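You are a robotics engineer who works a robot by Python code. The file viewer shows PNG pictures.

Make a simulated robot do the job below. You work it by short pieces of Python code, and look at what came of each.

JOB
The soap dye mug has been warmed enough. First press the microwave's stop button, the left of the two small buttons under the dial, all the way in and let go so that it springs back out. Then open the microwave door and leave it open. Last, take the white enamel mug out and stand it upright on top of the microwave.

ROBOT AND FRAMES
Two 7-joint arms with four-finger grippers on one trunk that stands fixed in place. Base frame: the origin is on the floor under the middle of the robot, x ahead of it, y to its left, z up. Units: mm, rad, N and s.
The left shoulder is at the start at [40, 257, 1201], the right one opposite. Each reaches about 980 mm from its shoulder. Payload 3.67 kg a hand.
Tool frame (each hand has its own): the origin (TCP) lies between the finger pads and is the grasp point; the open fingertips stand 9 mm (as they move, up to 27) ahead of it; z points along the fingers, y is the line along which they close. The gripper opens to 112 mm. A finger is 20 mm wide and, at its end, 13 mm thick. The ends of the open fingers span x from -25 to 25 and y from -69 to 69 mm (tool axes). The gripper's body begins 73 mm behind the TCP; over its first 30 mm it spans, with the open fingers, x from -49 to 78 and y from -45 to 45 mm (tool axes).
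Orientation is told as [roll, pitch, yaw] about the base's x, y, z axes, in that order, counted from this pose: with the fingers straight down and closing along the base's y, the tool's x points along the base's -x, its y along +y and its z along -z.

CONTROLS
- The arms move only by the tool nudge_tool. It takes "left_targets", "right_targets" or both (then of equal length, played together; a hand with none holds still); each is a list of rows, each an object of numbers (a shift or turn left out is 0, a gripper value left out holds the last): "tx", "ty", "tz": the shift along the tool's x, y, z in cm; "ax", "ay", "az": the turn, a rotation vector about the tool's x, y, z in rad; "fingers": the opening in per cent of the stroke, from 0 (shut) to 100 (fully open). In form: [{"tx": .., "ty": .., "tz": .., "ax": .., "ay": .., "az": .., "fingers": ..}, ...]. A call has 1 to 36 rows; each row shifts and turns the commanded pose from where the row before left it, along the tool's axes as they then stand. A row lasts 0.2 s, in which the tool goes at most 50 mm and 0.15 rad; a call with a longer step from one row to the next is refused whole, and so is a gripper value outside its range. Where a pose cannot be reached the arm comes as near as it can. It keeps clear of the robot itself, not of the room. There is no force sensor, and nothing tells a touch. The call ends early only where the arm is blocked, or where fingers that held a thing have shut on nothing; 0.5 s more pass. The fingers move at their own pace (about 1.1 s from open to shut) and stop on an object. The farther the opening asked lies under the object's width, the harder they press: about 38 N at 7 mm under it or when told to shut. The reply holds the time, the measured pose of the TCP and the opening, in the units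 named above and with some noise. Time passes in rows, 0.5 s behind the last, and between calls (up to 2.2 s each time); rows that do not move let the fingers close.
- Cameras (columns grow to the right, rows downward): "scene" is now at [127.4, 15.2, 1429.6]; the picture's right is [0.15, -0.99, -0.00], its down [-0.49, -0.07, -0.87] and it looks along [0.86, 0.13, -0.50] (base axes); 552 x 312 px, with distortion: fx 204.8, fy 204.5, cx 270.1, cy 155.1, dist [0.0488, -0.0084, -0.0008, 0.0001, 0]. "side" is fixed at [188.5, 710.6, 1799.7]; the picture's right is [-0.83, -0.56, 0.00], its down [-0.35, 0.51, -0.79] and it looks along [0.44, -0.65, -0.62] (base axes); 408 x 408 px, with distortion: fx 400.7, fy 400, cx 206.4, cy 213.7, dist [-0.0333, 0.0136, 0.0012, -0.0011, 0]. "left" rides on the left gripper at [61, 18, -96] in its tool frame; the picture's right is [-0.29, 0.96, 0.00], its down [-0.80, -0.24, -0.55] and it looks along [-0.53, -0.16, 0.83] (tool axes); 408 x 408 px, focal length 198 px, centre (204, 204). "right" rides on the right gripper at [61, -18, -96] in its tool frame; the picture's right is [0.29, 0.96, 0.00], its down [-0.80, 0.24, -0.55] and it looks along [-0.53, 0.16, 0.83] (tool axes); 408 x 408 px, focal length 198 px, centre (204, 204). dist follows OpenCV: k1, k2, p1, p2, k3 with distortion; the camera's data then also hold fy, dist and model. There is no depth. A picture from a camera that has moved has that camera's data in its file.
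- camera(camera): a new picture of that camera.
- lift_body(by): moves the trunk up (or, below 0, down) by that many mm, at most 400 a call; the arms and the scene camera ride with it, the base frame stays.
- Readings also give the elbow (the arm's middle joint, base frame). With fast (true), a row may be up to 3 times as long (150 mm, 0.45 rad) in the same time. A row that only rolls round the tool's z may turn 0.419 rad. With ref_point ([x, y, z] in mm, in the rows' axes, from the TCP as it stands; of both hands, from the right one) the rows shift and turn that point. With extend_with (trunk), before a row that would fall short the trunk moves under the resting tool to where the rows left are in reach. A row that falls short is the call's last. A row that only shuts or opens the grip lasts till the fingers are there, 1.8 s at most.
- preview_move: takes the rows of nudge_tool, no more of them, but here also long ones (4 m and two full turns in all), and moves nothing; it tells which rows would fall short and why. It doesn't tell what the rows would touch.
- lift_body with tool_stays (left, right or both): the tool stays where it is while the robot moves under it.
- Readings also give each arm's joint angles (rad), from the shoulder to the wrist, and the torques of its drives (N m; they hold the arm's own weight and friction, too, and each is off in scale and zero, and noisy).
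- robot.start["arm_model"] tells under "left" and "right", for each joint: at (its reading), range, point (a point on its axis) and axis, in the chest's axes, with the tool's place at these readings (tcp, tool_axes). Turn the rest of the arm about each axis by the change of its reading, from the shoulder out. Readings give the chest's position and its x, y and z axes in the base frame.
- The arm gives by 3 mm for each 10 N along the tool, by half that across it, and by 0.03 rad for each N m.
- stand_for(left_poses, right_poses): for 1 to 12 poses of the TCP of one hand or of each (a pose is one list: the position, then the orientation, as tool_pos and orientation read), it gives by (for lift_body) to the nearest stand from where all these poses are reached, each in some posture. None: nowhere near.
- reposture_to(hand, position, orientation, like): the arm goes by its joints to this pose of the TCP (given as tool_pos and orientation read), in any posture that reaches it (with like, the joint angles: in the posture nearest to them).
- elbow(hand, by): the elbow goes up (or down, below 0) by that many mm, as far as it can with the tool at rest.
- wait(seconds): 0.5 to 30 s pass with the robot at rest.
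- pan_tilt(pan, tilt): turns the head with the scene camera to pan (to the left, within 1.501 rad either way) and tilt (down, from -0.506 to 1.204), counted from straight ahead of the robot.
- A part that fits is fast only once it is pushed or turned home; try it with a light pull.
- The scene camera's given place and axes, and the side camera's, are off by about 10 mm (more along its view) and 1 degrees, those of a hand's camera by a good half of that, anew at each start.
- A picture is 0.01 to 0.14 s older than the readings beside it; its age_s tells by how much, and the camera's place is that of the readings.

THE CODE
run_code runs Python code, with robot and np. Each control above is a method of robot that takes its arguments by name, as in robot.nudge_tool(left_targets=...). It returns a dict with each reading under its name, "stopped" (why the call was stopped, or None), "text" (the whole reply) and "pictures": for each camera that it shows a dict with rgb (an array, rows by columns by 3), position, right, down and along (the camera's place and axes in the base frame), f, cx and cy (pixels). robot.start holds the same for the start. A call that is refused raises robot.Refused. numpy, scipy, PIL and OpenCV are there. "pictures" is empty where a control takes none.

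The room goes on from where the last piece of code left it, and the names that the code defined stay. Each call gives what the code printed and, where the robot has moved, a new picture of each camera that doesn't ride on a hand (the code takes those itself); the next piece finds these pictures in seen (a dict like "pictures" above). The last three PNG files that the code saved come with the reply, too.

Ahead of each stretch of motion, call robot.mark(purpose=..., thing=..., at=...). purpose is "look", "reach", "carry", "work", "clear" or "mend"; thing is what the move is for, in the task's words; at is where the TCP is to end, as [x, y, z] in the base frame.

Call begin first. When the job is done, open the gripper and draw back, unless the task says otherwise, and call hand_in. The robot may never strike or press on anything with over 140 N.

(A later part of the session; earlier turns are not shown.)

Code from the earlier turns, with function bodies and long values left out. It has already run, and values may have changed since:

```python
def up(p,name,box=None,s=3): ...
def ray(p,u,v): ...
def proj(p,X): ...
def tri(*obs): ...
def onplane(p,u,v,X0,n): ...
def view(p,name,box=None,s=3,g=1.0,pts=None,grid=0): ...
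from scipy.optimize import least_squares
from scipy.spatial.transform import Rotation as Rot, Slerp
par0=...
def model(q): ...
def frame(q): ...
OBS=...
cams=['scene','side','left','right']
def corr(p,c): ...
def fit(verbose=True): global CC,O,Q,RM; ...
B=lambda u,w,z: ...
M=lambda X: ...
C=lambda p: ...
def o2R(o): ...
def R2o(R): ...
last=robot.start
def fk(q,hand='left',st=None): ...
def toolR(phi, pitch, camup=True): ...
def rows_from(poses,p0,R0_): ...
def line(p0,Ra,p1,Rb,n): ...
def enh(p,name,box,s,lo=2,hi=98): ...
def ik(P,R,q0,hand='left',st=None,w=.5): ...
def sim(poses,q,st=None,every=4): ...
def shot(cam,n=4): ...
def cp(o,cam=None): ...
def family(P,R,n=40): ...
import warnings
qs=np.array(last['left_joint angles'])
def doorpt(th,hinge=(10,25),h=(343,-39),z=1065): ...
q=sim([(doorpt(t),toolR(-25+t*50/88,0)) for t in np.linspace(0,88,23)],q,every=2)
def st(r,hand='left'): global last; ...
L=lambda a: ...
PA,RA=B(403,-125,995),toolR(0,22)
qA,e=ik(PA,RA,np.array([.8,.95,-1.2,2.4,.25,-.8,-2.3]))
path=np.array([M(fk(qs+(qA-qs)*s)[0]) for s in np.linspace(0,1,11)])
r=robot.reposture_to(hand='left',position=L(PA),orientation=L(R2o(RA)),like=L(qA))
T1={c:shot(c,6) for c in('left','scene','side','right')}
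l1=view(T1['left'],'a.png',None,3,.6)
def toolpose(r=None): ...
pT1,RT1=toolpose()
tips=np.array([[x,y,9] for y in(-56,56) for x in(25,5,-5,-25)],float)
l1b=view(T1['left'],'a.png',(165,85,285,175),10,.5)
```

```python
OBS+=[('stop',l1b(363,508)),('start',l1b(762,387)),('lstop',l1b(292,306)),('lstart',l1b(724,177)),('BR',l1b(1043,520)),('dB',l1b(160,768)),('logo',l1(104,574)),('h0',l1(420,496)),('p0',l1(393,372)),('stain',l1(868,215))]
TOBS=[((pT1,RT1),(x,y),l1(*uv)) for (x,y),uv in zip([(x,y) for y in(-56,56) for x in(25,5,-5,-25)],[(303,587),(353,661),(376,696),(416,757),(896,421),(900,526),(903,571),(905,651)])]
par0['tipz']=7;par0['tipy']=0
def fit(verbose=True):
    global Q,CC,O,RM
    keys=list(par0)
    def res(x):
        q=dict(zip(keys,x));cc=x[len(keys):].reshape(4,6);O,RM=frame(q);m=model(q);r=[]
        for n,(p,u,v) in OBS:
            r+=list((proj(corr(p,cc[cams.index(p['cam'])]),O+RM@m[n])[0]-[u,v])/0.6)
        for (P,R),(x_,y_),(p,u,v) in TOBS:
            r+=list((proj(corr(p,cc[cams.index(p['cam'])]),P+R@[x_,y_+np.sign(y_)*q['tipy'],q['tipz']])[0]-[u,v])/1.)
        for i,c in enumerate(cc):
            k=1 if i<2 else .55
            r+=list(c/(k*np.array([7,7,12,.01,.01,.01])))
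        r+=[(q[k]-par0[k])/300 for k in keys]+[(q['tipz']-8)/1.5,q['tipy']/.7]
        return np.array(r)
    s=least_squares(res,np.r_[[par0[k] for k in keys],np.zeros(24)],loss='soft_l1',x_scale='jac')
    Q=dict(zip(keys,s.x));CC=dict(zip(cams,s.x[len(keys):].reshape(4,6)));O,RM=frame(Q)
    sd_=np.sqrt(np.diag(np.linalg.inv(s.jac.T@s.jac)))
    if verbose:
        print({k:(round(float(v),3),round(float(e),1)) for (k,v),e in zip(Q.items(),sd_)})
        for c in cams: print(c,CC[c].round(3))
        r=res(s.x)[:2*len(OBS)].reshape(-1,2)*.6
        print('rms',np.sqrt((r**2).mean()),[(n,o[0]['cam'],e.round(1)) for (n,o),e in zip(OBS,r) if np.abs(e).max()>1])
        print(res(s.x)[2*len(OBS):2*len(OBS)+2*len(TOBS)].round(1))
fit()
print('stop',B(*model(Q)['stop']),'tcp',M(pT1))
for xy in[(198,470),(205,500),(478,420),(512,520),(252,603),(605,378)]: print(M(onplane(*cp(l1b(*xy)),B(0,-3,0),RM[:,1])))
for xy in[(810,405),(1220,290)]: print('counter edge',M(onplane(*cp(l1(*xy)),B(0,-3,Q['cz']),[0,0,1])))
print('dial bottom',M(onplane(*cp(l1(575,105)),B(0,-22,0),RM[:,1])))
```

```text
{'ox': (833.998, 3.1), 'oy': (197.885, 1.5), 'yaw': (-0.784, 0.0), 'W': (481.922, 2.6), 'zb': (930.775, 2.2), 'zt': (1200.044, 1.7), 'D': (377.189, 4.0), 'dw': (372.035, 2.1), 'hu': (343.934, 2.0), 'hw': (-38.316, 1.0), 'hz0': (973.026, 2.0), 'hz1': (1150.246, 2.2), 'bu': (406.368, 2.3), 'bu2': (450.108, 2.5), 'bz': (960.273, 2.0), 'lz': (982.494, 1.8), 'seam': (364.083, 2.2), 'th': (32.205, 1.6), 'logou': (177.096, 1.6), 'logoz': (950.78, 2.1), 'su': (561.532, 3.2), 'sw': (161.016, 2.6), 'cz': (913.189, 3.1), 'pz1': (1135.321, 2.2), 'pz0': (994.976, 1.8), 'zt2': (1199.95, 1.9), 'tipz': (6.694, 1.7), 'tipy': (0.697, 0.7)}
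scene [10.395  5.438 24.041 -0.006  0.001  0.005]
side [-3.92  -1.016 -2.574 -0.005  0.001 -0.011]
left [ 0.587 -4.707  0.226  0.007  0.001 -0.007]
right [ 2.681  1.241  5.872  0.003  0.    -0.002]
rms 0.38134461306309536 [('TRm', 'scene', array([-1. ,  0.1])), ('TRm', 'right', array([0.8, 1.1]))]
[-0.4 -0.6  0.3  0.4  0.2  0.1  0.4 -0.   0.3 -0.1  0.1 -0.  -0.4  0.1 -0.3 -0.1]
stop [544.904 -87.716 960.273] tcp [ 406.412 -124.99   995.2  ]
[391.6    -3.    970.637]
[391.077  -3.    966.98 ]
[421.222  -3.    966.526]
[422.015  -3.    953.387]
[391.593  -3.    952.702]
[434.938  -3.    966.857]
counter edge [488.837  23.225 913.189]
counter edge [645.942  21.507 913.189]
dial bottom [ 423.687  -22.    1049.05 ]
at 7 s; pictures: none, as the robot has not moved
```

```python
cmdP,cmdR=PA.copy(),RA.copy()
def run(poses,preview=False,**kw):
    global cmdP,cmdR
    rows=rows_from(poses,cmdP,cmdR)
    if preview:
        print(len(rows),'rows; max step',max(np.linalg.norm([r['tx'],r['ty'],r['tz']]) for r in rows),max(np.linalg.norm([r['ax'],r['ay'],r['az']]) for r in rows))
        t=robot.preview_move(left_targets=rows)['text'];print(t);return t.startswith('every')
    r=robot.nudge_tool(left_targets=rows,**kw);st(r)
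    cmdP,cmdR=np.array(poses[-1][0]),poses[-1][1]
    P,R=toolpose();print('err M',((P-cmdP)@RM).round(1),'rot',(Rot.from_matrix(R@cmdR.T).as_rotvec()@RM).round(3))
    ex=[l for l in r['text'].split('\n') if not l.startswith(('left_','right_','clock','trunk t','chest','head'))]
    if ex: print(ex)
    return r
def ease(p0,Ra,p1,Rb,n,f=None):
    rv=Rot.from_matrix(Ra.T@Rb).as_rotvec();s_=(1-np.cos(np.pi*np.arange(1,n+1)/n))/2
    return [(p0+(p1-p0)*s,Ra@Rot.from_rotvec(rv*s).as_matrix(),f) for s in s_]
RB=toolR(0,22);tip=np.array([25,0,26.])
P1=B(406.4,-20,962)-RB@tip
ps=ease(cmdP,cmdR,P1,RB,8,0)
assert run(ps,True)
robot.mark(purpose='reach',thing="microwave's stop button",at=L(P1))
run(ps)
T2={c:shot(c,6) for c in('left','scene','side','right')};pT2,RT2=toolpose()
l2=view(C(T2['left']),'a.png',(120,60,330,270),6,.5,pts=np.r_[[B(*v) for v in model(Q).values()],[pT2+RT2@tip]])
s2=view(C(T2['scene']),'b.png',(270,185,370,275),10,.5,pts=[pT2+RT2@tip,B(*model(Q)['stop'])])
r2=view(C(T2['right']),'c.png',(180,110,280,200),10,.6,pts=[pT2+RT2@tip,B(*model(Q)['stop'])])
```

```text
8 rows; max step 1.6340552516492883 0.000621633253795986
every row is in reach
stopped None clock 8.8
tcp [509.4, -52.1, 949.3] M [406.2 -53.3 949.3] z [ 0.     0.927 -0.374] x [-0.005  0.374  0.927] open 0.0
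q [0.764, 0.754, -1.253, 2.215, 0.147, -0.73, -2.253] tau [17.5, 1.14, 10.04, 7.56, -0.71, 1.1, -0.11] elb [ 226. -616. 1008.] chest [5.3, 0.4, 1199.6]
err M [-0.2  0.2  0.7] rot [ 0.    -0.004  0.001]
["left joints allow a turn about the tool's z of: [2.269, -2.967]"]
at 9 s; pictures: scene, side, a.png, b.png, c.png
```

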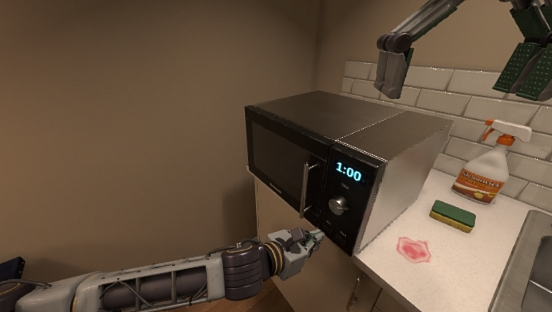

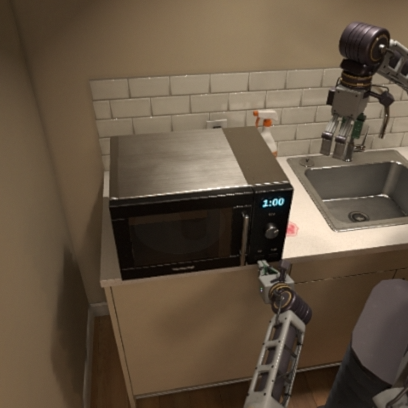

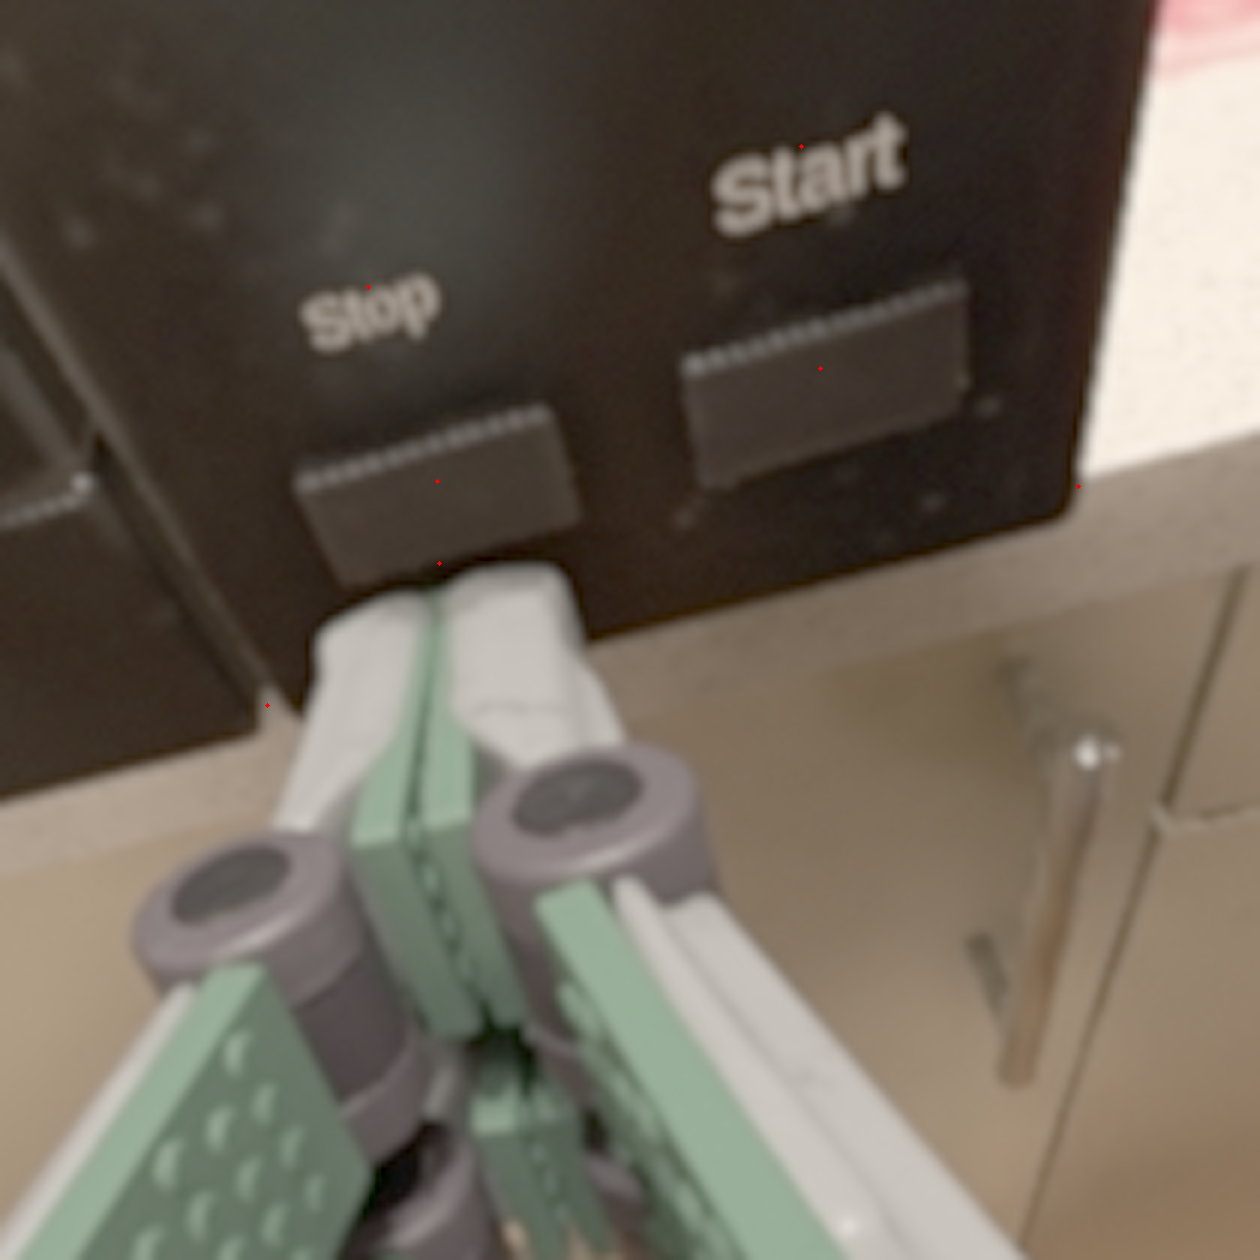

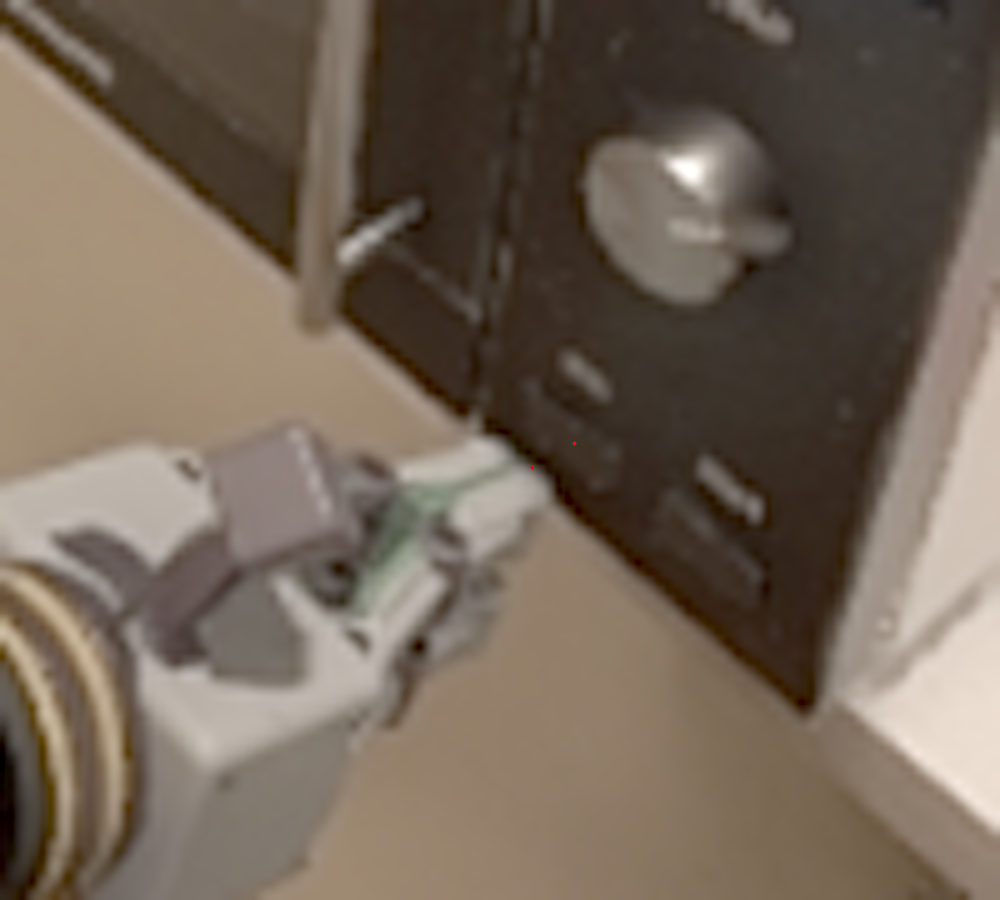

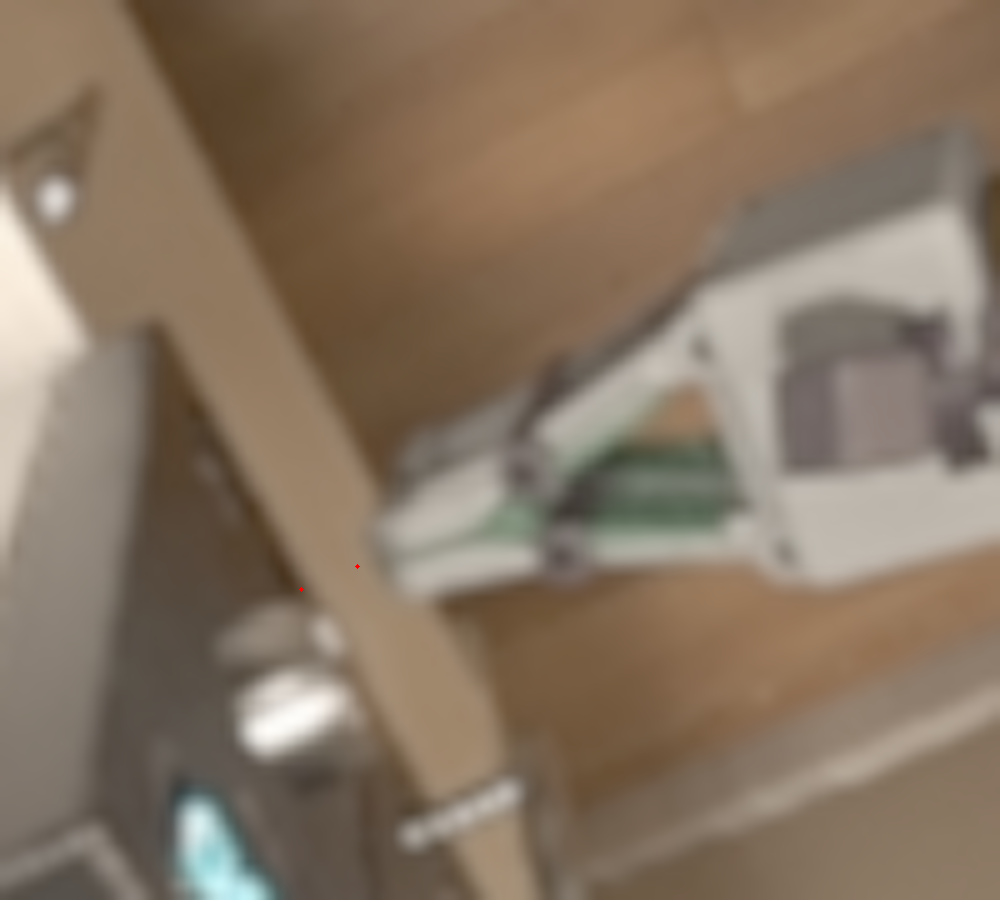

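```python
def raw(f,p): return lambda x,y:(p,)+f(x,y)[1:]
l2r=raw(l2,T2['left'])
OBS+=[('stop',l2r(440,502)),('start',l2r(830,387)),('lstop',l2r(371,313)),('lstart',l2r(808,175)),('BR',l2r(1077,513)),('dB',l2r(282,728))]
fit()
for xy in[(435,586),(385,594),(500,565)]:
    X=onplane(*cp(l2r(*xy)),pT2+RT2@[25,0,0],RT2[:,0]);print('tip tool',RT2.T@(X-pT2),M(X))
for xy in[(440,502),(298,490),(552,415),(580,520),(345,588)]: print(M(onplane(*cp(l2r(*xy)),B(0,-3,0),RM[:,1])))
print(M(tri(cp(l2r(435,586)),cp(raw(r2,T2['right'])(378,558)),cp(raw(s2,T2['scene'])(528,460)))[0]))
```

```text
{'ox': (838.582, 2.7), 'oy': (196.785, 1.4), 'yaw': (-0.787, 0.0), 'W': (484.68, 2.5), 'zb': (926.272, 1.9), 'zt': (1198.297, 1.6), 'D': (379.366, 3.9), 'dw': (374.236, 2.0), 'hu': (346.25, 1.9), 'hw': (-38.663, 1.0), 'hz0': (971.356, 1.8), 'hz1': (1148.121, 2.1), 'bu': (408.353, 2.0), 'bu2': (453.059, 2.3), 'bz': (956.543, 1.5), 'lz': (978.771, 1.4), 'seam': (366.265, 2.1), 'th': (32.441, 1.6), 'logou': (178.12, 1.6), 'logoz': (948.851, 1.8), 'su': (564.573, 2.9), 'sw': (162.981, 2.7), 'cz': (908.516, 2.9), 'pz1': (1133.384, 2.1), 'pz0': (993.172, 1.5), 'zt2': (1198.071, 1.9), 'tipz': (9.23, 1.5), 'tipy': (0.665, 0.7)}
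scene [10.522  5.773 24.027 -0.006  0.003  0.007]
side [-6.449 -1.632 -5.367 -0.005  0.002 -0.009]
left [ 0.537 -7.073  2.368  0.001  0.001 -0.004]
right [ 0.922  1.075  6.248  0.002 -0.001 -0.   ]
rms 0.5608241362158921 [('TRm', 'scene', array([-1.1,  0.1])), ('BL', 'left', array([ 0.5, -1. ])), ('dB', 'left', array([-0.1, -1.2])), ('sf', 'right', array([-1. ,  0.1])), ('TRm', 'right', array([0.8, 1.1])), ('stop', 'left', array([-0.4,  1.6])), ('start', 'left', array([0.1, 1.4])), ('lstop', 'left', array([0.4, 2.2])), ('lstart', 'left', array([0.6, 1.2])), ('BR', 'left', array([1.1, 0.8])), ('dB', 'left', array([0.4, 1.5])), ('BR', 'left', array([-0. , -1.7])), ('dB', 'left', array([-1. , -1.6]))]
[-0.3  0.   0.5  0.9  0.5  0.5  0.9  0.1  0.4 -0.   0.2 -0.  -0.4  0.  -0.2 -0.3]
tip tool [25.     0.038 21.974] [408.697 -26.265 964.254]
tip tool [25.    -5.439 23.904] [403.216 -24.501 963.507]
tip tool [25.     6.811 22.613] [415.468 -25.642 964.045]
[408.3    -3.    956.156]
[393.564  -3.    963.174]
[423.446  -3.    962.986]
[423.36   -3.    948.002]
[393.223  -3.    947.868]
[409.37  -25.594 965.1  ]
at 9 s; pictures: none, as the robot has not moved
```

```python
U,W,Z=RM.T
Pb=cmdP.copy()
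ps=[(Pb+W*a+Z*b,cmdR) for a,b in[(4,-2.5),(10,-5),(16,-5.3),(20,-5.3),(23,-5.3),(26,-5.3),(28.5,-5.3),(30.5,-5.3)]]
robot.mark(purpose='work',thing="microwave's stop button",at=L(ps[-1][0]))
tau0=np.array(last['left_joint torques'])
run(ps)
def jac(q):
    p0=fk(q)[0];return np.stack([(fk(q+1e-4*np.eye(7)[i])[0]-p0)/1e-4/1000 for i in range(7)],1)
def force(t0):
    J=jac(np.array(last['left_joint angles']));return (np.linalg.lstsq(J.T,np.array(last['left_joint torques'])-t0,rcond=None)[0]@RM).round(1)
print('F',force(tau0))
T3={c:shot(c,4) for c in('left','scene','right')}
l3=view(T3['left'],'a.png',(120,60,330,270),6,.5)
s3=view(T3['scene'],'b.png',(270,145,380,275),8,.5)
r3=view(T3['right'],'c.png',(180,110,280,200),10,.6)
```

```text
stopped None clock 10.5
tcp [524.1, -66.5, 944.0] M [408.6 -35.4 944. ] z [ 0.     0.928 -0.372] x [-0.006  0.372  0.928] open 0.0
q [0.784, 0.691, -1.265, 2.14, 0.148, -0.719, -2.26] tau [21.64, -3.95, 13.88, 4.93, -1.81, 2.07, -0.04] elb [ 233. -600. 1003.] chest [1.8, 1.1, 1199.3]
err M [-0.4 -9.7  0.7] rot [ 0.003 -0.006 -0.001]
["left joints allow a turn about the tool's z of: [2.443, -2.793]"]
F [-0.  23.8  0.1]
at 11 s; pictures: scene, side, a.png, b.png, c.png
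```

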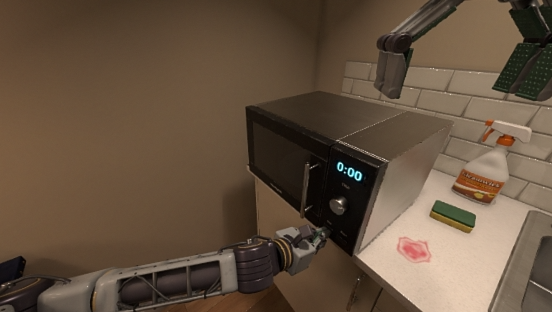

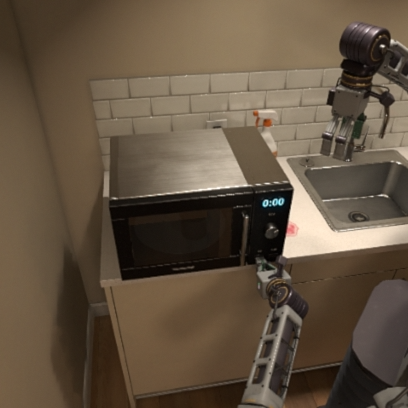

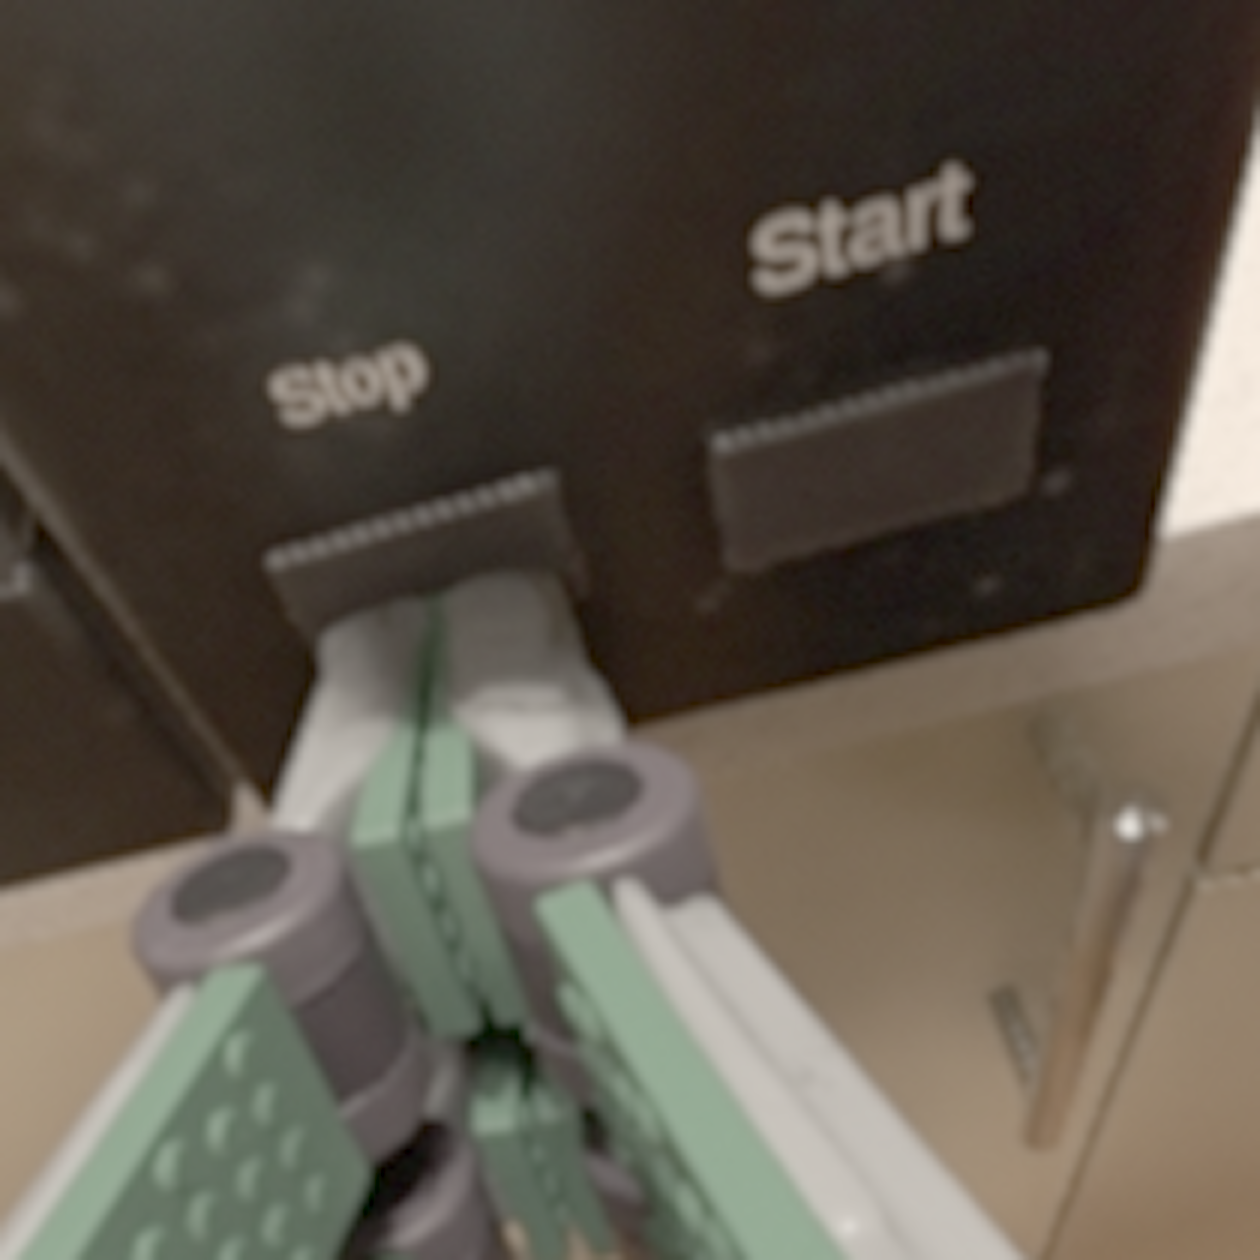

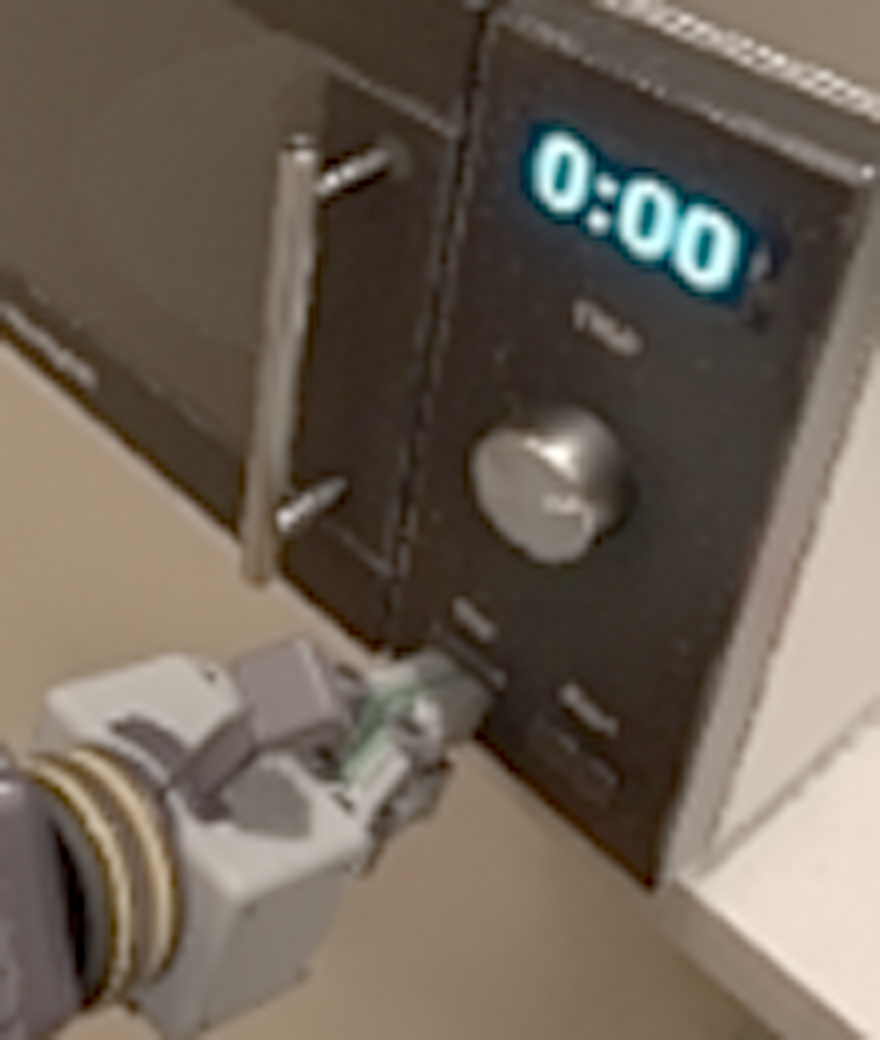

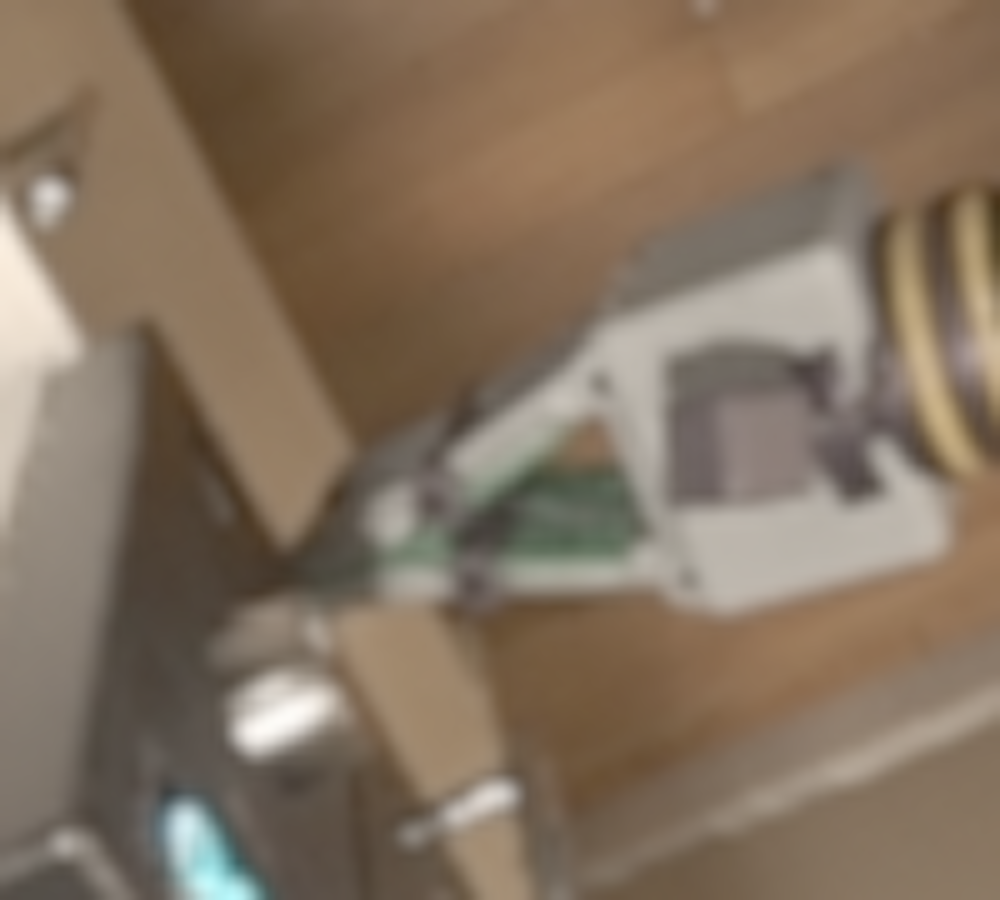

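```python
qn=np.array(last['left_joint angles'])
print('check');sim(line(pT1,RT1,pT2,RT2,8),np.array([0.757,0.97,-1.199,2.456,0.213,-0.757,-2.234]),every=8)
H=(Q['hu'],Q['hw'])
for z,pit,f0,f1 in[(1063,0,-20,25),(1063,10,-20,25),(1050,18,-20,25)]:
    print('---',z,pit)
    pre=doorpt(0,h=H,z=z)-60*toolR(f0,pit)[:,2]
    a=line(cmdP,cmdR,B(402,-95,975),cmdR,3)+line(B(402,-95,975),cmdR,pre,toolR(f0,pit),5)+line(pre,toolR(f0,pit),doorpt(0,h=H,z=z),toolR(f0,pit),2)
    b=[(doorpt(t,h=H,z=z),toolR(f0+t*(f1-f0)/88,pit)) for t in np.linspace(4,88,22)]
    q=sim(a,qn,every=5);q=sim(b,q,every=3);run(a+b,True)
```

```text
check
7 tcp [409. -56. 949.] q [ 0.77  0.74 -1.25  2.2   0.16 -0.72 -2.26] e 0.0 elb [ 230. -619. 1006.] wr [ 409. -261. 1032.]
--- 1063 0
4 tcp [ 388.  -95. 1010.] q [ 0.66  0.84 -1.14  2.37 -0.09 -0.81 -2.1 ] e 0.0 elb [ 235. -660. 1005.] wr [ 419. -308. 1061.]
9 tcp [ 346.  -39. 1063.] q [ 0.64  0.62 -1.06  2.2  -0.42 -0.88 -1.96] e 0.0 elb [ 261. -601.  966.] wr [ 422. -247. 1063.]
2 tcp [ 326. -107. 1063.] q [ 0.56  0.91 -0.98  2.36 -0.37 -0.68 -1.86] e 0.0 elb [ 241. -695. 1009.] wr [ 379. -322. 1063.]
5 tcp [ 291. -170. 1063.] q [ 0.38  1.21 -0.79  2.42 -0.47 -0.4  -1.6 ] e 0.0 elb [ 245. -783. 1074.] wr [ 321. -389. 1063.]
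8 tcp [ 245. -224. 1063.] q [-0.09  1.47 -0.3   2.37 -1.52 -0.21 -0.4 ] e 0.0 elb [ 260. -837. 1151.] wr [ 251. -446. 1063.]
11 tcp [ 188. -267. 1063.] q [-0.2   1.85 -0.3   2.21 -2.04 -0.61  0.33] e 0.0 elb [ 250. -816. 1280.] wr [ 170. -488. 1063.]
14 tcp [ 123. -298. 1063.] q [-0.35  1.97 -0.23  1.96 -2.24 -0.89  0.62] e 0.0 elb [ 241. -787. 1311.] wr [  82. -516. 1063.]
17 tcp [  53. -314. 1063.] q [-0.64  2.05 -0.03  1.65 -2.32 -1.15  0.79] e 0.0 elb [ 218. -744. 1310.] wr [ -11. -527. 1063.]
20 tcp [ -18. -316. 1063.] q [-0.99  2.19  0.16  1.24 -2.29 -1.45  0.91] e 0.0 elb [ 189. -675. 1287.] wr [-104. -520. 1063.]
21 tcp [ -42. -313. 1063.] q [-1.12  2.25  0.22  1.06 -2.26 -1.55  0.97] e 0.0 elb [ 181. -647. 1270.] wr [-135. -514. 1063.]
32 rows; max step 3.0000000000000036 0.1030683480479148
every row is in reach
--- 1063 10
4 tcp [ 388.  -95. 1014.] q [ 0.74  0.84 -1.16  2.37  0.05 -0.87 -2.14] e 0.0 elb [ 225. -650. 1018.] wr [ 418. -304. 1080.]
9 tcp [ 346.  -39. 1063.] q [ 0.78  0.64 -1.1   2.23 -0.12 -1.02 -2.05] e 0.0 elb [ 237. -584.  997.] wr [ 421. -244. 1102.]
2 tcp [ 326. -107. 1063.] q [ 0.72  0.94 -1.04  2.39 -0.02 -0.81 -2.02] e 0.0 elb [ 219. -682. 1038.] wr [ 378. -319. 1102.]
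5 tcp [ 291. -170. 1063.] q [ 0.66  1.28 -0.97  2.45  0.04 -0.48 -1.93] e 0.0 elb [ 227. -776. 1111.] wr [ 321. -386. 1102.]
8 tcp [ 245. -224. 1063.] q [ 0.54  1.56 -0.84  2.4  -0.42 -0.1  -1.36] e 0.0 elb [ 253. -834. 1186.] wr [ 251. -442. 1102.]
11 tcp [ 188. -267. 1063.] q [-0.2   2.07 -0.29  2.24 -1.96 -0.56  0.39] e 0.0 elb [ 259. -787. 1349.] wr [ 170. -485. 1101.]
14 tcp [ 123. -298. 1063.] q [-0.33  2.19 -0.29  2.   -2.17 -0.86  0.65] e 0.0 elb [ 253. -751. 1375.] wr [  83. -512. 1101.]
17 tcp [  53. -314. 1063.] q [-0.55  2.22 -0.18  1.68 -2.29 -1.11  0.81] e 0.0 elb [ 229. -714. 1361.] wr [ -10. -523. 1101.]
20 tcp [ -18. -316. 1063.] q [-0.86  2.28 -0.01  1.28 -2.31 -1.39  0.93] e 0.0 elb [ 198. -659. 1324.] wr [-103. -517. 1101.]
21 tcp [ -42. -313. 1063.] q [-0.99  2.32  0.05  1.11 -2.29 -1.49  0.98] e 0.0 elb [ 188. -636. 1304.] wr [-134. -511. 1101.]
32 rows; max step 3.0000000000000053 0.08075764780455565
every row is in reach
--- 1050 18
4 tcp [ 388.  -94. 1012.] q [ 0.79  0.83 -1.17  2.37  0.14 -0.91 -2.16] e 0.0 elb [ 220. -642. 1026.] wr [ 417. -299. 1090.]
9 tcp [ 346.  -39. 1050.] q [ 0.86  0.64 -1.13  2.22  0.07 -1.11 -2.1 ] e 0.0 elb [ 226. -573. 1015.] wr [ 418. -237. 1119.]
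2 tcp [ 326. -107. 1050.] q [ 0.81  0.93 -1.08  2.38  0.19 -0.9  -2.12] e 0.0 elb [ 210. -670. 1052.] wr [ 376. -312. 1119.]
5 tcp [ 291. -170. 1050.] q [ 0.79  1.27 -1.04  2.45  0.35 -0.57 -2.16] e 0.0 elb [ 220. -767. 1120.] wr [ 320. -379. 1119.]
8 tcp [ 245. -224. 1050.] q [ 0.84  1.54 -1.09  2.4   0.81 -0.19 -2.55] e 0.0 elb [ 250. -830. 1185.] wr [ 250. -435. 1118.]
11 tcp [ 188. -267. 1050.] q [-0.1   1.96 -0.29  2.25  0.81  0.32 -2.4 ] e 0.0 elb [ 262. -810. 1322.] wr [ 171. -477. 1119.]
14 tcp [ 123. -298. 1050.] q [-0.24  2.1  -0.27  2.01  0.68  0.67 -2.25] e 0.0 elb [ 257. -778. 1356.] wr [  84. -505. 1119.]
17 tcp [  53. -314. 1050.] q [-0.48  2.14 -0.13  1.7   0.6   0.96 -2.16] e 0.0 elb [ 233. -739. 1349.] wr [  -8. -516. 1119.]
20 tcp [ -18. -316. 1050.] q [-0.82  2.23  0.07  1.3   0.61  1.26 -2.11] e 0.0 elb [ 201. -678. 1323.] wr [-100. -510. 1119.]
21 tcp [ -42. -313. 1050.] q [-0.95  2.27  0.13  1.13  0.63  1.36 -2.09] e 0.0 elb [ 191. -652. 1306.] wr [-131. -504. 1119.]
32 rows; max step 3.000000000000003 0.07055314995247534
every row is in reach
at 11 s; pictures: scene, side
```

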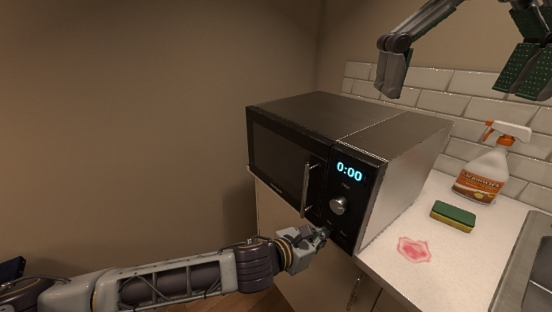

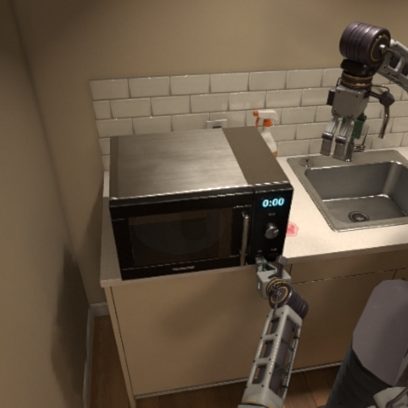

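```python
def stlift(dz):
    s=dict(last);s['chest position']=np.array(last['chest position'])+[0,0,dz];return s
for dz,z,pit,f0,f1 in[(0,1035,0,-20,20),(100,1045,0,-20,20),(120,1063,0,-25,15),(100,1045,8,-20,20)]:
    print('---',dz,z,pit);s_=stlift(dz)
    pre=doorpt(0,h=H,z=z)-60*toolR(f0,pit)[:,2]
    q=sim(line(cmdP,cmdR,pre-Z*dz,toolR(f0,pit),6),qn,every=9)
    a=line(pre,toolR(f0,pit),doorpt(0,h=H,z=z),toolR(f0,pit),2)
    b=[(doorpt(t,h=H,z=z),toolR(f0+t*(f1-f0)/84,pit)) for t in np.linspace(4,84,21)]
    q=sim(a,q,s_,every=5);q=sim(b,q,s_,every=3)
    p,R=b[-1]
    for P,Rn in[(p-75*R[:,2],R),(B(130,-400,z),toolR(5,5)),(B(250,-150,1030),toolR(-5,15)),(B(235,170,1000),toolR(-5,15)),(B(255,-60,1020),toolR(-5,15)),(B(255,-60,1280),toolR(-5,15)),(B(235,140,1250),toolR(-5,15))]:
        q=sim(line(p,R,P,Rn,10),q,s_,every=10);p,R=P,Rn
```

```text
-0.56 -0.87 -1.92] e 0.0 elb [ 278. -659.  953.] wr [ 443. -303. 1035.]
1 tcp [ 346.  -39. 1035.] q [ 0.55  0.6  -1.04  2.17 -0.5  -0.83 -1.95] e 0.0 elb [ 276. -610.  949.] wr [ 422. -247. 1035.]
2 tcp [ 326. -107. 1035.] q [ 0.47  0.89 -0.96  2.32 -0.47 -0.65 -1.84] e 0.0 elb [ 255. -700.  991.] wr [ 380. -322. 1035.]
5 tcp [ 291. -170. 1035.] q [ 0.28  1.16 -0.75  2.39 -0.58 -0.39 -1.58] e 0.0 elb [ 256. -784. 1052.] wr [ 324. -389. 1035.]
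8 tcp [ 245. -224. 1035.] q [-0.13  1.38 -0.33  2.34 -1.54 -0.2  -0.48] e 0.0 elb [ 268. -837. 1120.] wr [ 256. -445. 1035.]
11 tcp [ 188. -267. 1035.] q [-0.19  1.71 -0.33  2.19 -2.13 -0.52  0.31] e 0.0 elb [ 252. -830. 1231.] wr [ 177. -489. 1035.]
14 tcp [ 123. -298. 1035.] q [-0.38  1.83 -0.19  1.96 -2.34 -0.79  0.62] e 0.0 elb [ 241. -808. 1266.] wr [  90. -517. 1035.]
17 tcp [  53. -314. 1035.] q [-0.71  1.95  0.06  1.66 -2.38 -1.07  0.77] e 0.0 elb [ 216. -760. 1280.] wr [  -1. -529. 1035.]
20 tcp [ -18. -316. 1035.] q [-1.05  2.13  0.24  1.26 -2.32 -1.37  0.88] e 0.0 elb [ 188. -687. 1269.] wr [ -94. -524. 1035.]
9 tcp [ -44. -387. 1035.] q [-1.04  2.06  0.19  1.15 -2.37 -1.51  0.92] e 0.0 elb [ 192. -711. 1259.] wr [-120. -595. 1035.]
9 tcp [ 130. -400. 1035.] q [-0.1   2.15 -0.72  2.08 -2.14 -1.04  0.47] e 0.0 elb [ 280. -796. 1372.] wr [ 111. -620. 1054.]
9 tcp [ 250. -150. 1030.] q [ 0.18  0.92 -0.39  2.29 -2.38  0.58  0.21] e 0.0 elb [ 283. -750.  985.] wr [ 269. -363. 1087.]
9 tcp [ 235.  170. 1000.] q [ 0.84  0.14 -0.78  1.27 -2.48  0.51 -0.01] e 0.0 elb [ 309. -433.  982.] wr [ 254.  -43. 1057.]
9 tcp [ 255.  -60. 1020.] q [ 0.4   0.64 -0.57  2.09 -2.5   0.67  0.16] e 0.0 elb [ 288. -650.  941.] wr [ 274. -273. 1077.]
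9 tcp [ 255.  -60. 1280.] q [ 0.94  0.54 -0.48  2.07 -2.26  1.17  0.29] e 0.0 elb [ 217. -538. 1042.] wr [ 274. -273. 1337.]
9 tcp [ 235.  140. 1250.] q [ 1.15  0.17 -0.69  1.43 -2.39  0.92  0.14] e 0.0 elb [ 262. -404. 1082.] wr [ 254.  -73. 1307.]
--- 100 1045 0
5 tcp [367. -95. 945.] q [ 0.26  0.68 -1.02  2.18 -0.85 -0.71 -1.76] e 0.0 elb [ 320. -684.  922.] wr [ 443. -303.  945.]
1 tcp [ 346.  -39. 1045.] q [ 0.38  0.56 -1.02  2.03 -0.78 -0.67 -1.8 ] e 0.0 elb [ 317. -632. 1016.] wr [ 422. -247. 1045.]
2 tcp [ 326. -107. 1045.] q [ 0.27  0.81 -0.94  2.17 -0.82 -0.52 -1.66] e 0.0 elb [ 295. -713. 1053.] wr [ 380. -322. 1045.]
5 tcp [ 291. -170. 1045.] q [ 0.04  1.   -0.68  2.23 -1.04 -0.27 -1.34] e 0.0 elb [ 301. -786. 1093.] wr [ 324. -389. 1045.]
8 tcp [ 245. -224. 1045.] q [ 0.07  1.29 -0.71  2.19 -1.9  -0.32 -0.27] e 0.0 elb [ 267. -821. 1185.] wr [ 256. -445. 1045.]
11 tcp [ 188. -267. 1045.] q [ 0.22  1.46 -0.84  2.05 -2.4  -0.51  0.35] e 0.0 elb [ 255. -829. 1241.] wr [ 177. -489. 1045.]
14 tcp [ 123. -298. 1045.] q [ 0.32  1.45 -0.88  1.83 -2.75 -0.72  0.76] e 0.0 elb [ 252. -825. 1244.] wr [  90. -517. 1045.]
17 tcp [  53. -314. 1045.] q [ 0.91  1.38 -1.43  1.52 -2.86 -0.98  0.94] e 0.0 elb [ 228. -791. 1243.] wr [  -1. -529. 1045.]
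20 tcp [ -18. -316. 1045.] q [ 1.21  1.18 -1.74  1.1  -2.86 -1.27  1.04] e 0.0 elb [ 197. -723. 1237.] wr [ -94. -524. 1045.]
9 tcp [ -44. -387. 1045.] q [ 1.19  1.22 -1.75  0.98 -2.86 -1.43  1.05] e 0.0 elb [ 202. -737. 1238.] wr [-120. -595. 1045.]
9 tcp [ 130. -400. 1045.] q [ 1.16  1.75 -1.82  1.95 -2.72 -0.78  0.72] e 0.0 elb [ 299. -880. 1305.] wr [ 111. -620. 1064.]
9 tcp [ 250. -150. 1030.] q [ 1.42  1.17 -1.99  2.16 -0.72 -0.4  -1.1 ] e 0.0 elb [ 191. -716. 1261.] wr [ 269. -363. 1087.]
9 tcp [ 235.  170. 1000.] q [ 1.32  0.26 -1.81  1.11 -0.6  -0.22 -1.  ] e 0.0 elb [ 244. -415. 1206.] wr [ 254.  -43. 1057.]
9 tcp [ 255.  -60. 1020.] q [ 1.43  0.89 -1.98  1.96 -0.59 -0.46 -1.12] e 0.0 elb [ 175. -619. 1253.] wr [ 274. -273. 1077.]
9 tcp [ 255.  -60. 1280.] q [ 2.31  0.88 -2.28  2.14  0.24 -0.33 -1.38] e 0.0 elb [ 208. -652. 1449.] wr [ 274. -273. 1337.]
9 tcp [ 235.  140. 1250.] q [ 1.98  0.37 -2.11  1.48  0.23 -0.23 -1.29] e 0.0 elb [ 229. -457. 1419.] wr [ 254.  -73. 1307.]
--- 120 1063 0
5 tcp [372. -93. 943.] q [ 0.29  0.63 -1.08  2.17 -0.9  -0.85 -1.75] e 0.0 elb [ 322. -667.  917.] wr [ 465. -294.  943.]
1 tcp [ 346.  -39. 1063.] q [ 0.4   0.53 -1.07  2.02 -0.83 -0.8  -1.77] e 0.0 elb [ 319. -620. 1033.] wr [ 440. -239. 1063.]
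2 tcp [ 326. -107. 1063.] q [ 0.31  0.79 -1.01  2.17 -0.85 -0.66 -1.64] e 0.0 elb [ 292. -702. 1072.] wr [ 399. -316. 1063.]
5 tcp [ 291. -170. 1063.] q [ 0.19  1.05 -0.88  2.25 -1.02 -0.47 -1.33] e 0.0 elb [ 278. -775. 1130.] wr [ 343. -385. 1063.]
8 tcp [ 245. -224. 1063.] q [ 0.11  1.3  -0.78  2.22 -1.57 -0.39 -0.62] e 0.0 elb [ 265. -818. 1205.] wr [ 275. -444. 1063.]
11 tcp [ 188. -267. 1063.] q [ 0.22  1.47 -0.87  2.09 -2.14 -0.49  0.1 ] e 0.0 elb [ 256. -830. 1264.] wr [ 196. -489. 1063.]
14 tcp [ 123. -298. 1063.] q [ 0.31  1.48 -0.91  1.88 -2.57 -0.65  0.6 ] e 0.0 elb [ 253. -829. 1272.] wr [ 109. -519. 1063.]
17 tcp [  53. -314. 1063.] q [ 0.57  1.4  -1.07  1.59 -2.86 -0.87  0.92] e 0.0 elb [ 241. -807. 1253.] wr [  18. -533. 1063.]
20 tcp [ -18. -316. 1063.] q [ 1.11  1.23 -1.62  1.2  -2.86 -1.15  1.02] e 0.0 elb [ 205. -743. 1254.] wr [ -75. -530. 1063.]
9 tcp [ -38. -389. 1063.] q [ 1.09  1.3  -1.63  1.12 -2.86 -1.3   1.02] e 0.0 elb [ 214. -765. 1260.] wr [ -95. -602. 1063.]
9 tcp [ 130. -400. 1063.] q [ 1.03  1.74 -1.71  1.95 -2.69 -0.79  0.69] e 0.0 elb [ 295. -876. 1330.] wr [ 111. -620. 1082.]
9 tcp [ 250. -150. 1030.] q [ 1.26  1.16 -1.87  2.13 -0.77 -0.38 -1.12] e 0.0 elb [ 194. -718. 1259.] wr [ 269. -363. 1087.]
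9 tcp [ 235.  170. 1000.] q [ 1.23  0.25 -1.71  1.07 -0.65 -0.19 -1.06] e 0.0 elb [ 253. -418. 1200.] wr [ 254.  -43. 1057.]
9 tcp [ 255.  -60. 1020.] q [ 1.3   0.89 -1.87  1.93 -0.62 -0.43 -1.16] e 0.0 elb [ 180. -625. 1246.] wr [ 274. -273. 1077.]
9 tcp [ 255.  -60. 1280.] q [ 2.18  0.92 -2.19  2.14  0.26 -0.36 -1.48] e 0.0 elb [ 195. -653. 1439.] wr [ 274. -273. 1337.]
9 tcp [ 235.  140. 1250.] q [ 1.9   0.4  -2.04  1.48  0.24 -0.25 -1.4 ] e 0.0 elb [ 219. -458. 1414.] wr [ 254.  -73. 1307.]
--- 100 1045 8
5 tcp [367. -94. 953.] q [ 0.41  0.72 -1.1   2.25 -0.54 -0.85 -1.91] e 0.0 elb [ 286. -668.  947.] wr [ 442. -301.  984.]
1 tcp [ 346.  -39. 1045.] q [ 0.5   0.61 -1.1   2.08 -0.49 -0.8  -1.93] e 0.0 elb [ 287. -621. 1039.] wr [ 421. -245. 1076.]
2 tcp [ 326. -107. 1045.] q [ 0.43  0.87 -1.04  2.22 -0.48 -0.63 -1.84] e 0.0 elb [ 264. -703. 1081.] wr [ 380. -320. 1076.]
5 tcp [ 291. -170. 1045.] q [ 0.28  1.13 -0.89  2.28 -0.58 -0.37 -1.64] e 0.0 elb [ 260. -777. 1139.] wr [ 324. -387. 1076.]
8 tcp [ 245. -224. 1045.] q [-0.2   1.17 -0.33  2.24 -0.77 -0.01 -1.45] e 0.0 elb [ 298. -835. 1151.] wr [ 256. -443. 1076.]
11 tcp [ 188. -267. 1045.] q [-0.4   1.1   0.01  2.1  -0.69  0.37 -1.53] e 0.0 elb [ 327. -853. 1139.] wr [ 177. -487. 1076.]
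14 tcp [ 123. -298. 1045.] q [-0.3   1.09  0.04  1.88 -0.62  0.68 -1.57] e 0.0 elb [ 316. -841. 1135.] wr [  90. -515. 1076.]
17 tcp [  53. -314. 1045.] q [-0.    1.07 -0.1   1.57 -0.62  0.98 -1.58] e 0.0 elb [ 286. -802. 1127.] wr [  -1. -527. 1076.]
20 tcp [ -18. -316. 1045.] q [ 0.4   0.95 -0.29  1.17 -0.72  1.3  -1.59] e 0.0 elb [ 248. -729. 1117.] wr [ -93. -522. 1076.]
9 tcp [ -44. -386. 1055.] q [ 0.37  1.03 -0.23  1.08 -0.66  1.43 -1.63] e 0.0 elb [ 247. -750. 1135.] wr [-119. -592. 1086.]
9 tcp [ 130. -400. 1045.] q [-0.69  0.89  0.47  1.95 -0.63  0.85 -1.62] e 0.0 elb [ 404. -887. 1120.] wr [ 111. -620. 1064.]
9 tcp [ 250. -150. 1030.] q [ 0.72  1.18 -1.23  2.16 -0.28 -0.28 -1.74] e 0.0 elb [ 222. -749. 1184.] wr [ 269. -363. 1087.]
9 tcp [ 235.  170. 1000.] q [ 1.12  0.28 -1.47  1.11 -0.03 -0.16 -1.88] e 0.0 elb [ 257. -433. 1152.] wr [ 254.  -43. 1057.]
9 tcp [ 255.  -60. 1020.] q [ 0.89  0.92 -1.36  1.96 -0.16 -0.34 -1.84] e 0.0 elb [ 206. -660. 1156.] wr [ 274. -273. 1077.]
9 tcp [ 255.  -60. 1280.] q [ 1.62  1.02 -1.53  2.14  0.74 -0.52 -2.2 ] e 0.0 elb [ 176. -661. 1312.] wr [ 274. -273. 1337.]
9 tcp [ 235.  140. 1250.] q [ 1.6   0.47 -1.59  1.48  0.75 -0.4  -2.26] e 0.0 elb [ 200. -470. 1308.] wr [ 254.  -73. 1307.]
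at 11 s; pictures: none, as the robot has not moved
```

```python
def simq(poses,q,s_=None):
    out=[]
    for it in poses:
        q,e=ik(it[0],it[1],q,st=s_);out.append(np.r_[q,e])
    return np.array(out)
for dz,z,pit,f0,f1 in[(0,1040,10,-20,20),(0,1040,14,-20,20),(60,1045,10,-20,20),(100,1045,10,-20,20),(100,1045,12,-20,20),(100,1045,10,-15,22),(100,1050,10,-12,25)]:
    s_=stlift(dz);pre=doorpt(0,h=H,z=z)-60*toolR(f0,pit)[:,2]
    q=simq(line(cmdP,cmdR,pre-Z*dz,toolR(f0,pit),6),qn)[-1,:7]
    a=line(pre,toolR(f0,pit),doorpt(0,h=H,z=z),toolR(f0,pit),2)
    b=[(doorpt(t,h=H,z=z),toolR(f0+t*(f1-f0)/84,pit)) for t in np.linspace(2,84,42)]
    T=simq(a+b,q,s_);print(dz,z,pit,f0,f1,'end',T[-1].round(2),'maxstep',np.abs(np.diff(T[2:,:7],axis=0)).max().round(2),'j2max',T[:,1].max().round(2),'j4max',T[:,3].max().round(2))
```

```text
0 1040 10 -20 20 end [-0.89  2.16  0.13  1.31 -2.43 -1.26  0.95  0.  ] maxstep 0.57 j2max 2.16 j4max 2.44
0 1040 14 -20 20 end [ 1.    1.32 -1.12  1.33 -0.32  1.13 -1.6   0.  ] maxstep 0.15 j2max 1.67 j4max 2.44
60 1045 10 -20 20 end [ 0.42  1.03 -0.31  1.25 -0.7   1.27 -1.52  0.  ] maxstep 0.18 j2max 1.37 j4max 2.36
100 1045 10 -20 20 end [ 0.41  0.98 -0.31  1.18 -0.73  1.29 -1.58  0.  ] maxstep 0.13 j2max 1.26 j4max 2.3
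100 1045 12 -20 20 end [ 0.43  1.01 -0.36  1.2  -0.72  1.27 -1.57  0.  ] maxstep 0.14 j2max 1.31 j4max 2.31
100 1045 10 -15 22 end [ 0.48  1.01 -0.43  1.14 -0.66  1.31 -1.62  0.  ] maxstep 0.1 j2max 1.25 j4max 2.27
100 1050 10 -12 25 end [ 0.56  1.01 -0.51  1.09 -0.63  1.37 -1.64  0.  ] maxstep 0.08 j2max 1.35 j4max 2.26
at 11 s; pictures: none, as the robot has not moved
```

```python
from scipy.interpolate import CubicSpline, PchipInterpolator
zg,pit,f0=1052,11,-15
RG=toolR(f0,pit);PG=B(Q['hu'],Q['hw']-1.5,zg);pre=PG-62*RG[:,2]
m=M(pre-100*Z);print(m)
rv=Rot.from_matrix(cmdR.T@RG).as_rotvec();Ri=lambda s:cmdR@Rot.from_rotvec(rv*s).as_matrix()
ps=[(B(409,-35,943.5),Ri(0),None),(B(409,-53,944),Ri(.03),None),(B(405,-75,947),Ri(.2),42),(B(396,-91,952),Ri(.45),42),(B(381,-99,958),Ri(.72),42),(B(367,-100,962),Ri(.92),42),(pre-100*Z,RG,42)]
assert run(ps,True)
robot.mark(purpose='clear',thing="microwave's stop button",at=L(ps[-1][0]))
run(ps)
T4={'left':shot('left',4)}
l4=view(T4['left'],'c.png',None,3,.5)
robot.mark(purpose='reach',thing="microwave door",at=L(pre))
r=robot.lift_body(by=100);st(r);cmdP=cmdP+100*Z
T5={c:shot(c,5) for c in('left','scene','side','right')};pT5,RT5=toolpose()
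bar=[B(Q['hu'],Q['hw'],z) for z in np.linspace(Q['hz0'],Q['hz1'],12)]
l5=view(C(T5['left']),'a.png',None,3,.6,pts=bar+[B(*v) for v in model(Q).values()])
r5=view(C(T5['right']),'b.png',(160,110,320,250),7,.6,pts=[bar[0],bar[-1],pT5,PG])
```

```text
[362.002 -98.95  963.83 ]
7 rows; max step 2.256102834535695 0.0868725080967775
every row is in reach
stopped None clock 12.4
tcp [512.1, 11.0, 964.2] M [362.4 -98.8 964.2] z [-0.255  0.948 -0.193] x [-0.052  0.185  0.981] open 46.4
q [0.487, 0.817, -1.101, 2.306, -0.36, -0.796, -1.963] tau [13.61, 2.31, 7.86, 8.52, -1.21, 0.74, -0.02] elb [ 261. -677.  976.] chest [2.7, 0.0, 1199.4]
err M [0.4 0.2 0.4] rot [-0.001 -0.003  0.001]
["left joints allow a turn about the tool's z of: [2.269, -3.142]"]
stopped None clock 14.1
tcp [511.6, 10.3, 1061.7] M [ 363.3  -98.7 1061.7] z [-0.253  0.948 -0.196] x [-0.053  0.188  0.981] open 46.4
q [0.468, 0.808, -1.087, 2.302, -0.361, -0.791, -1.976] tau [14.47, 3.53, 8.04, 9.23, -1.05, 0.6, -0.17] elb [ 264. -680. 1075.] chest [5.1, -0.1, 1301.3]
at 14 s; pictures: scene, side, c.png, a.png, b.png
```

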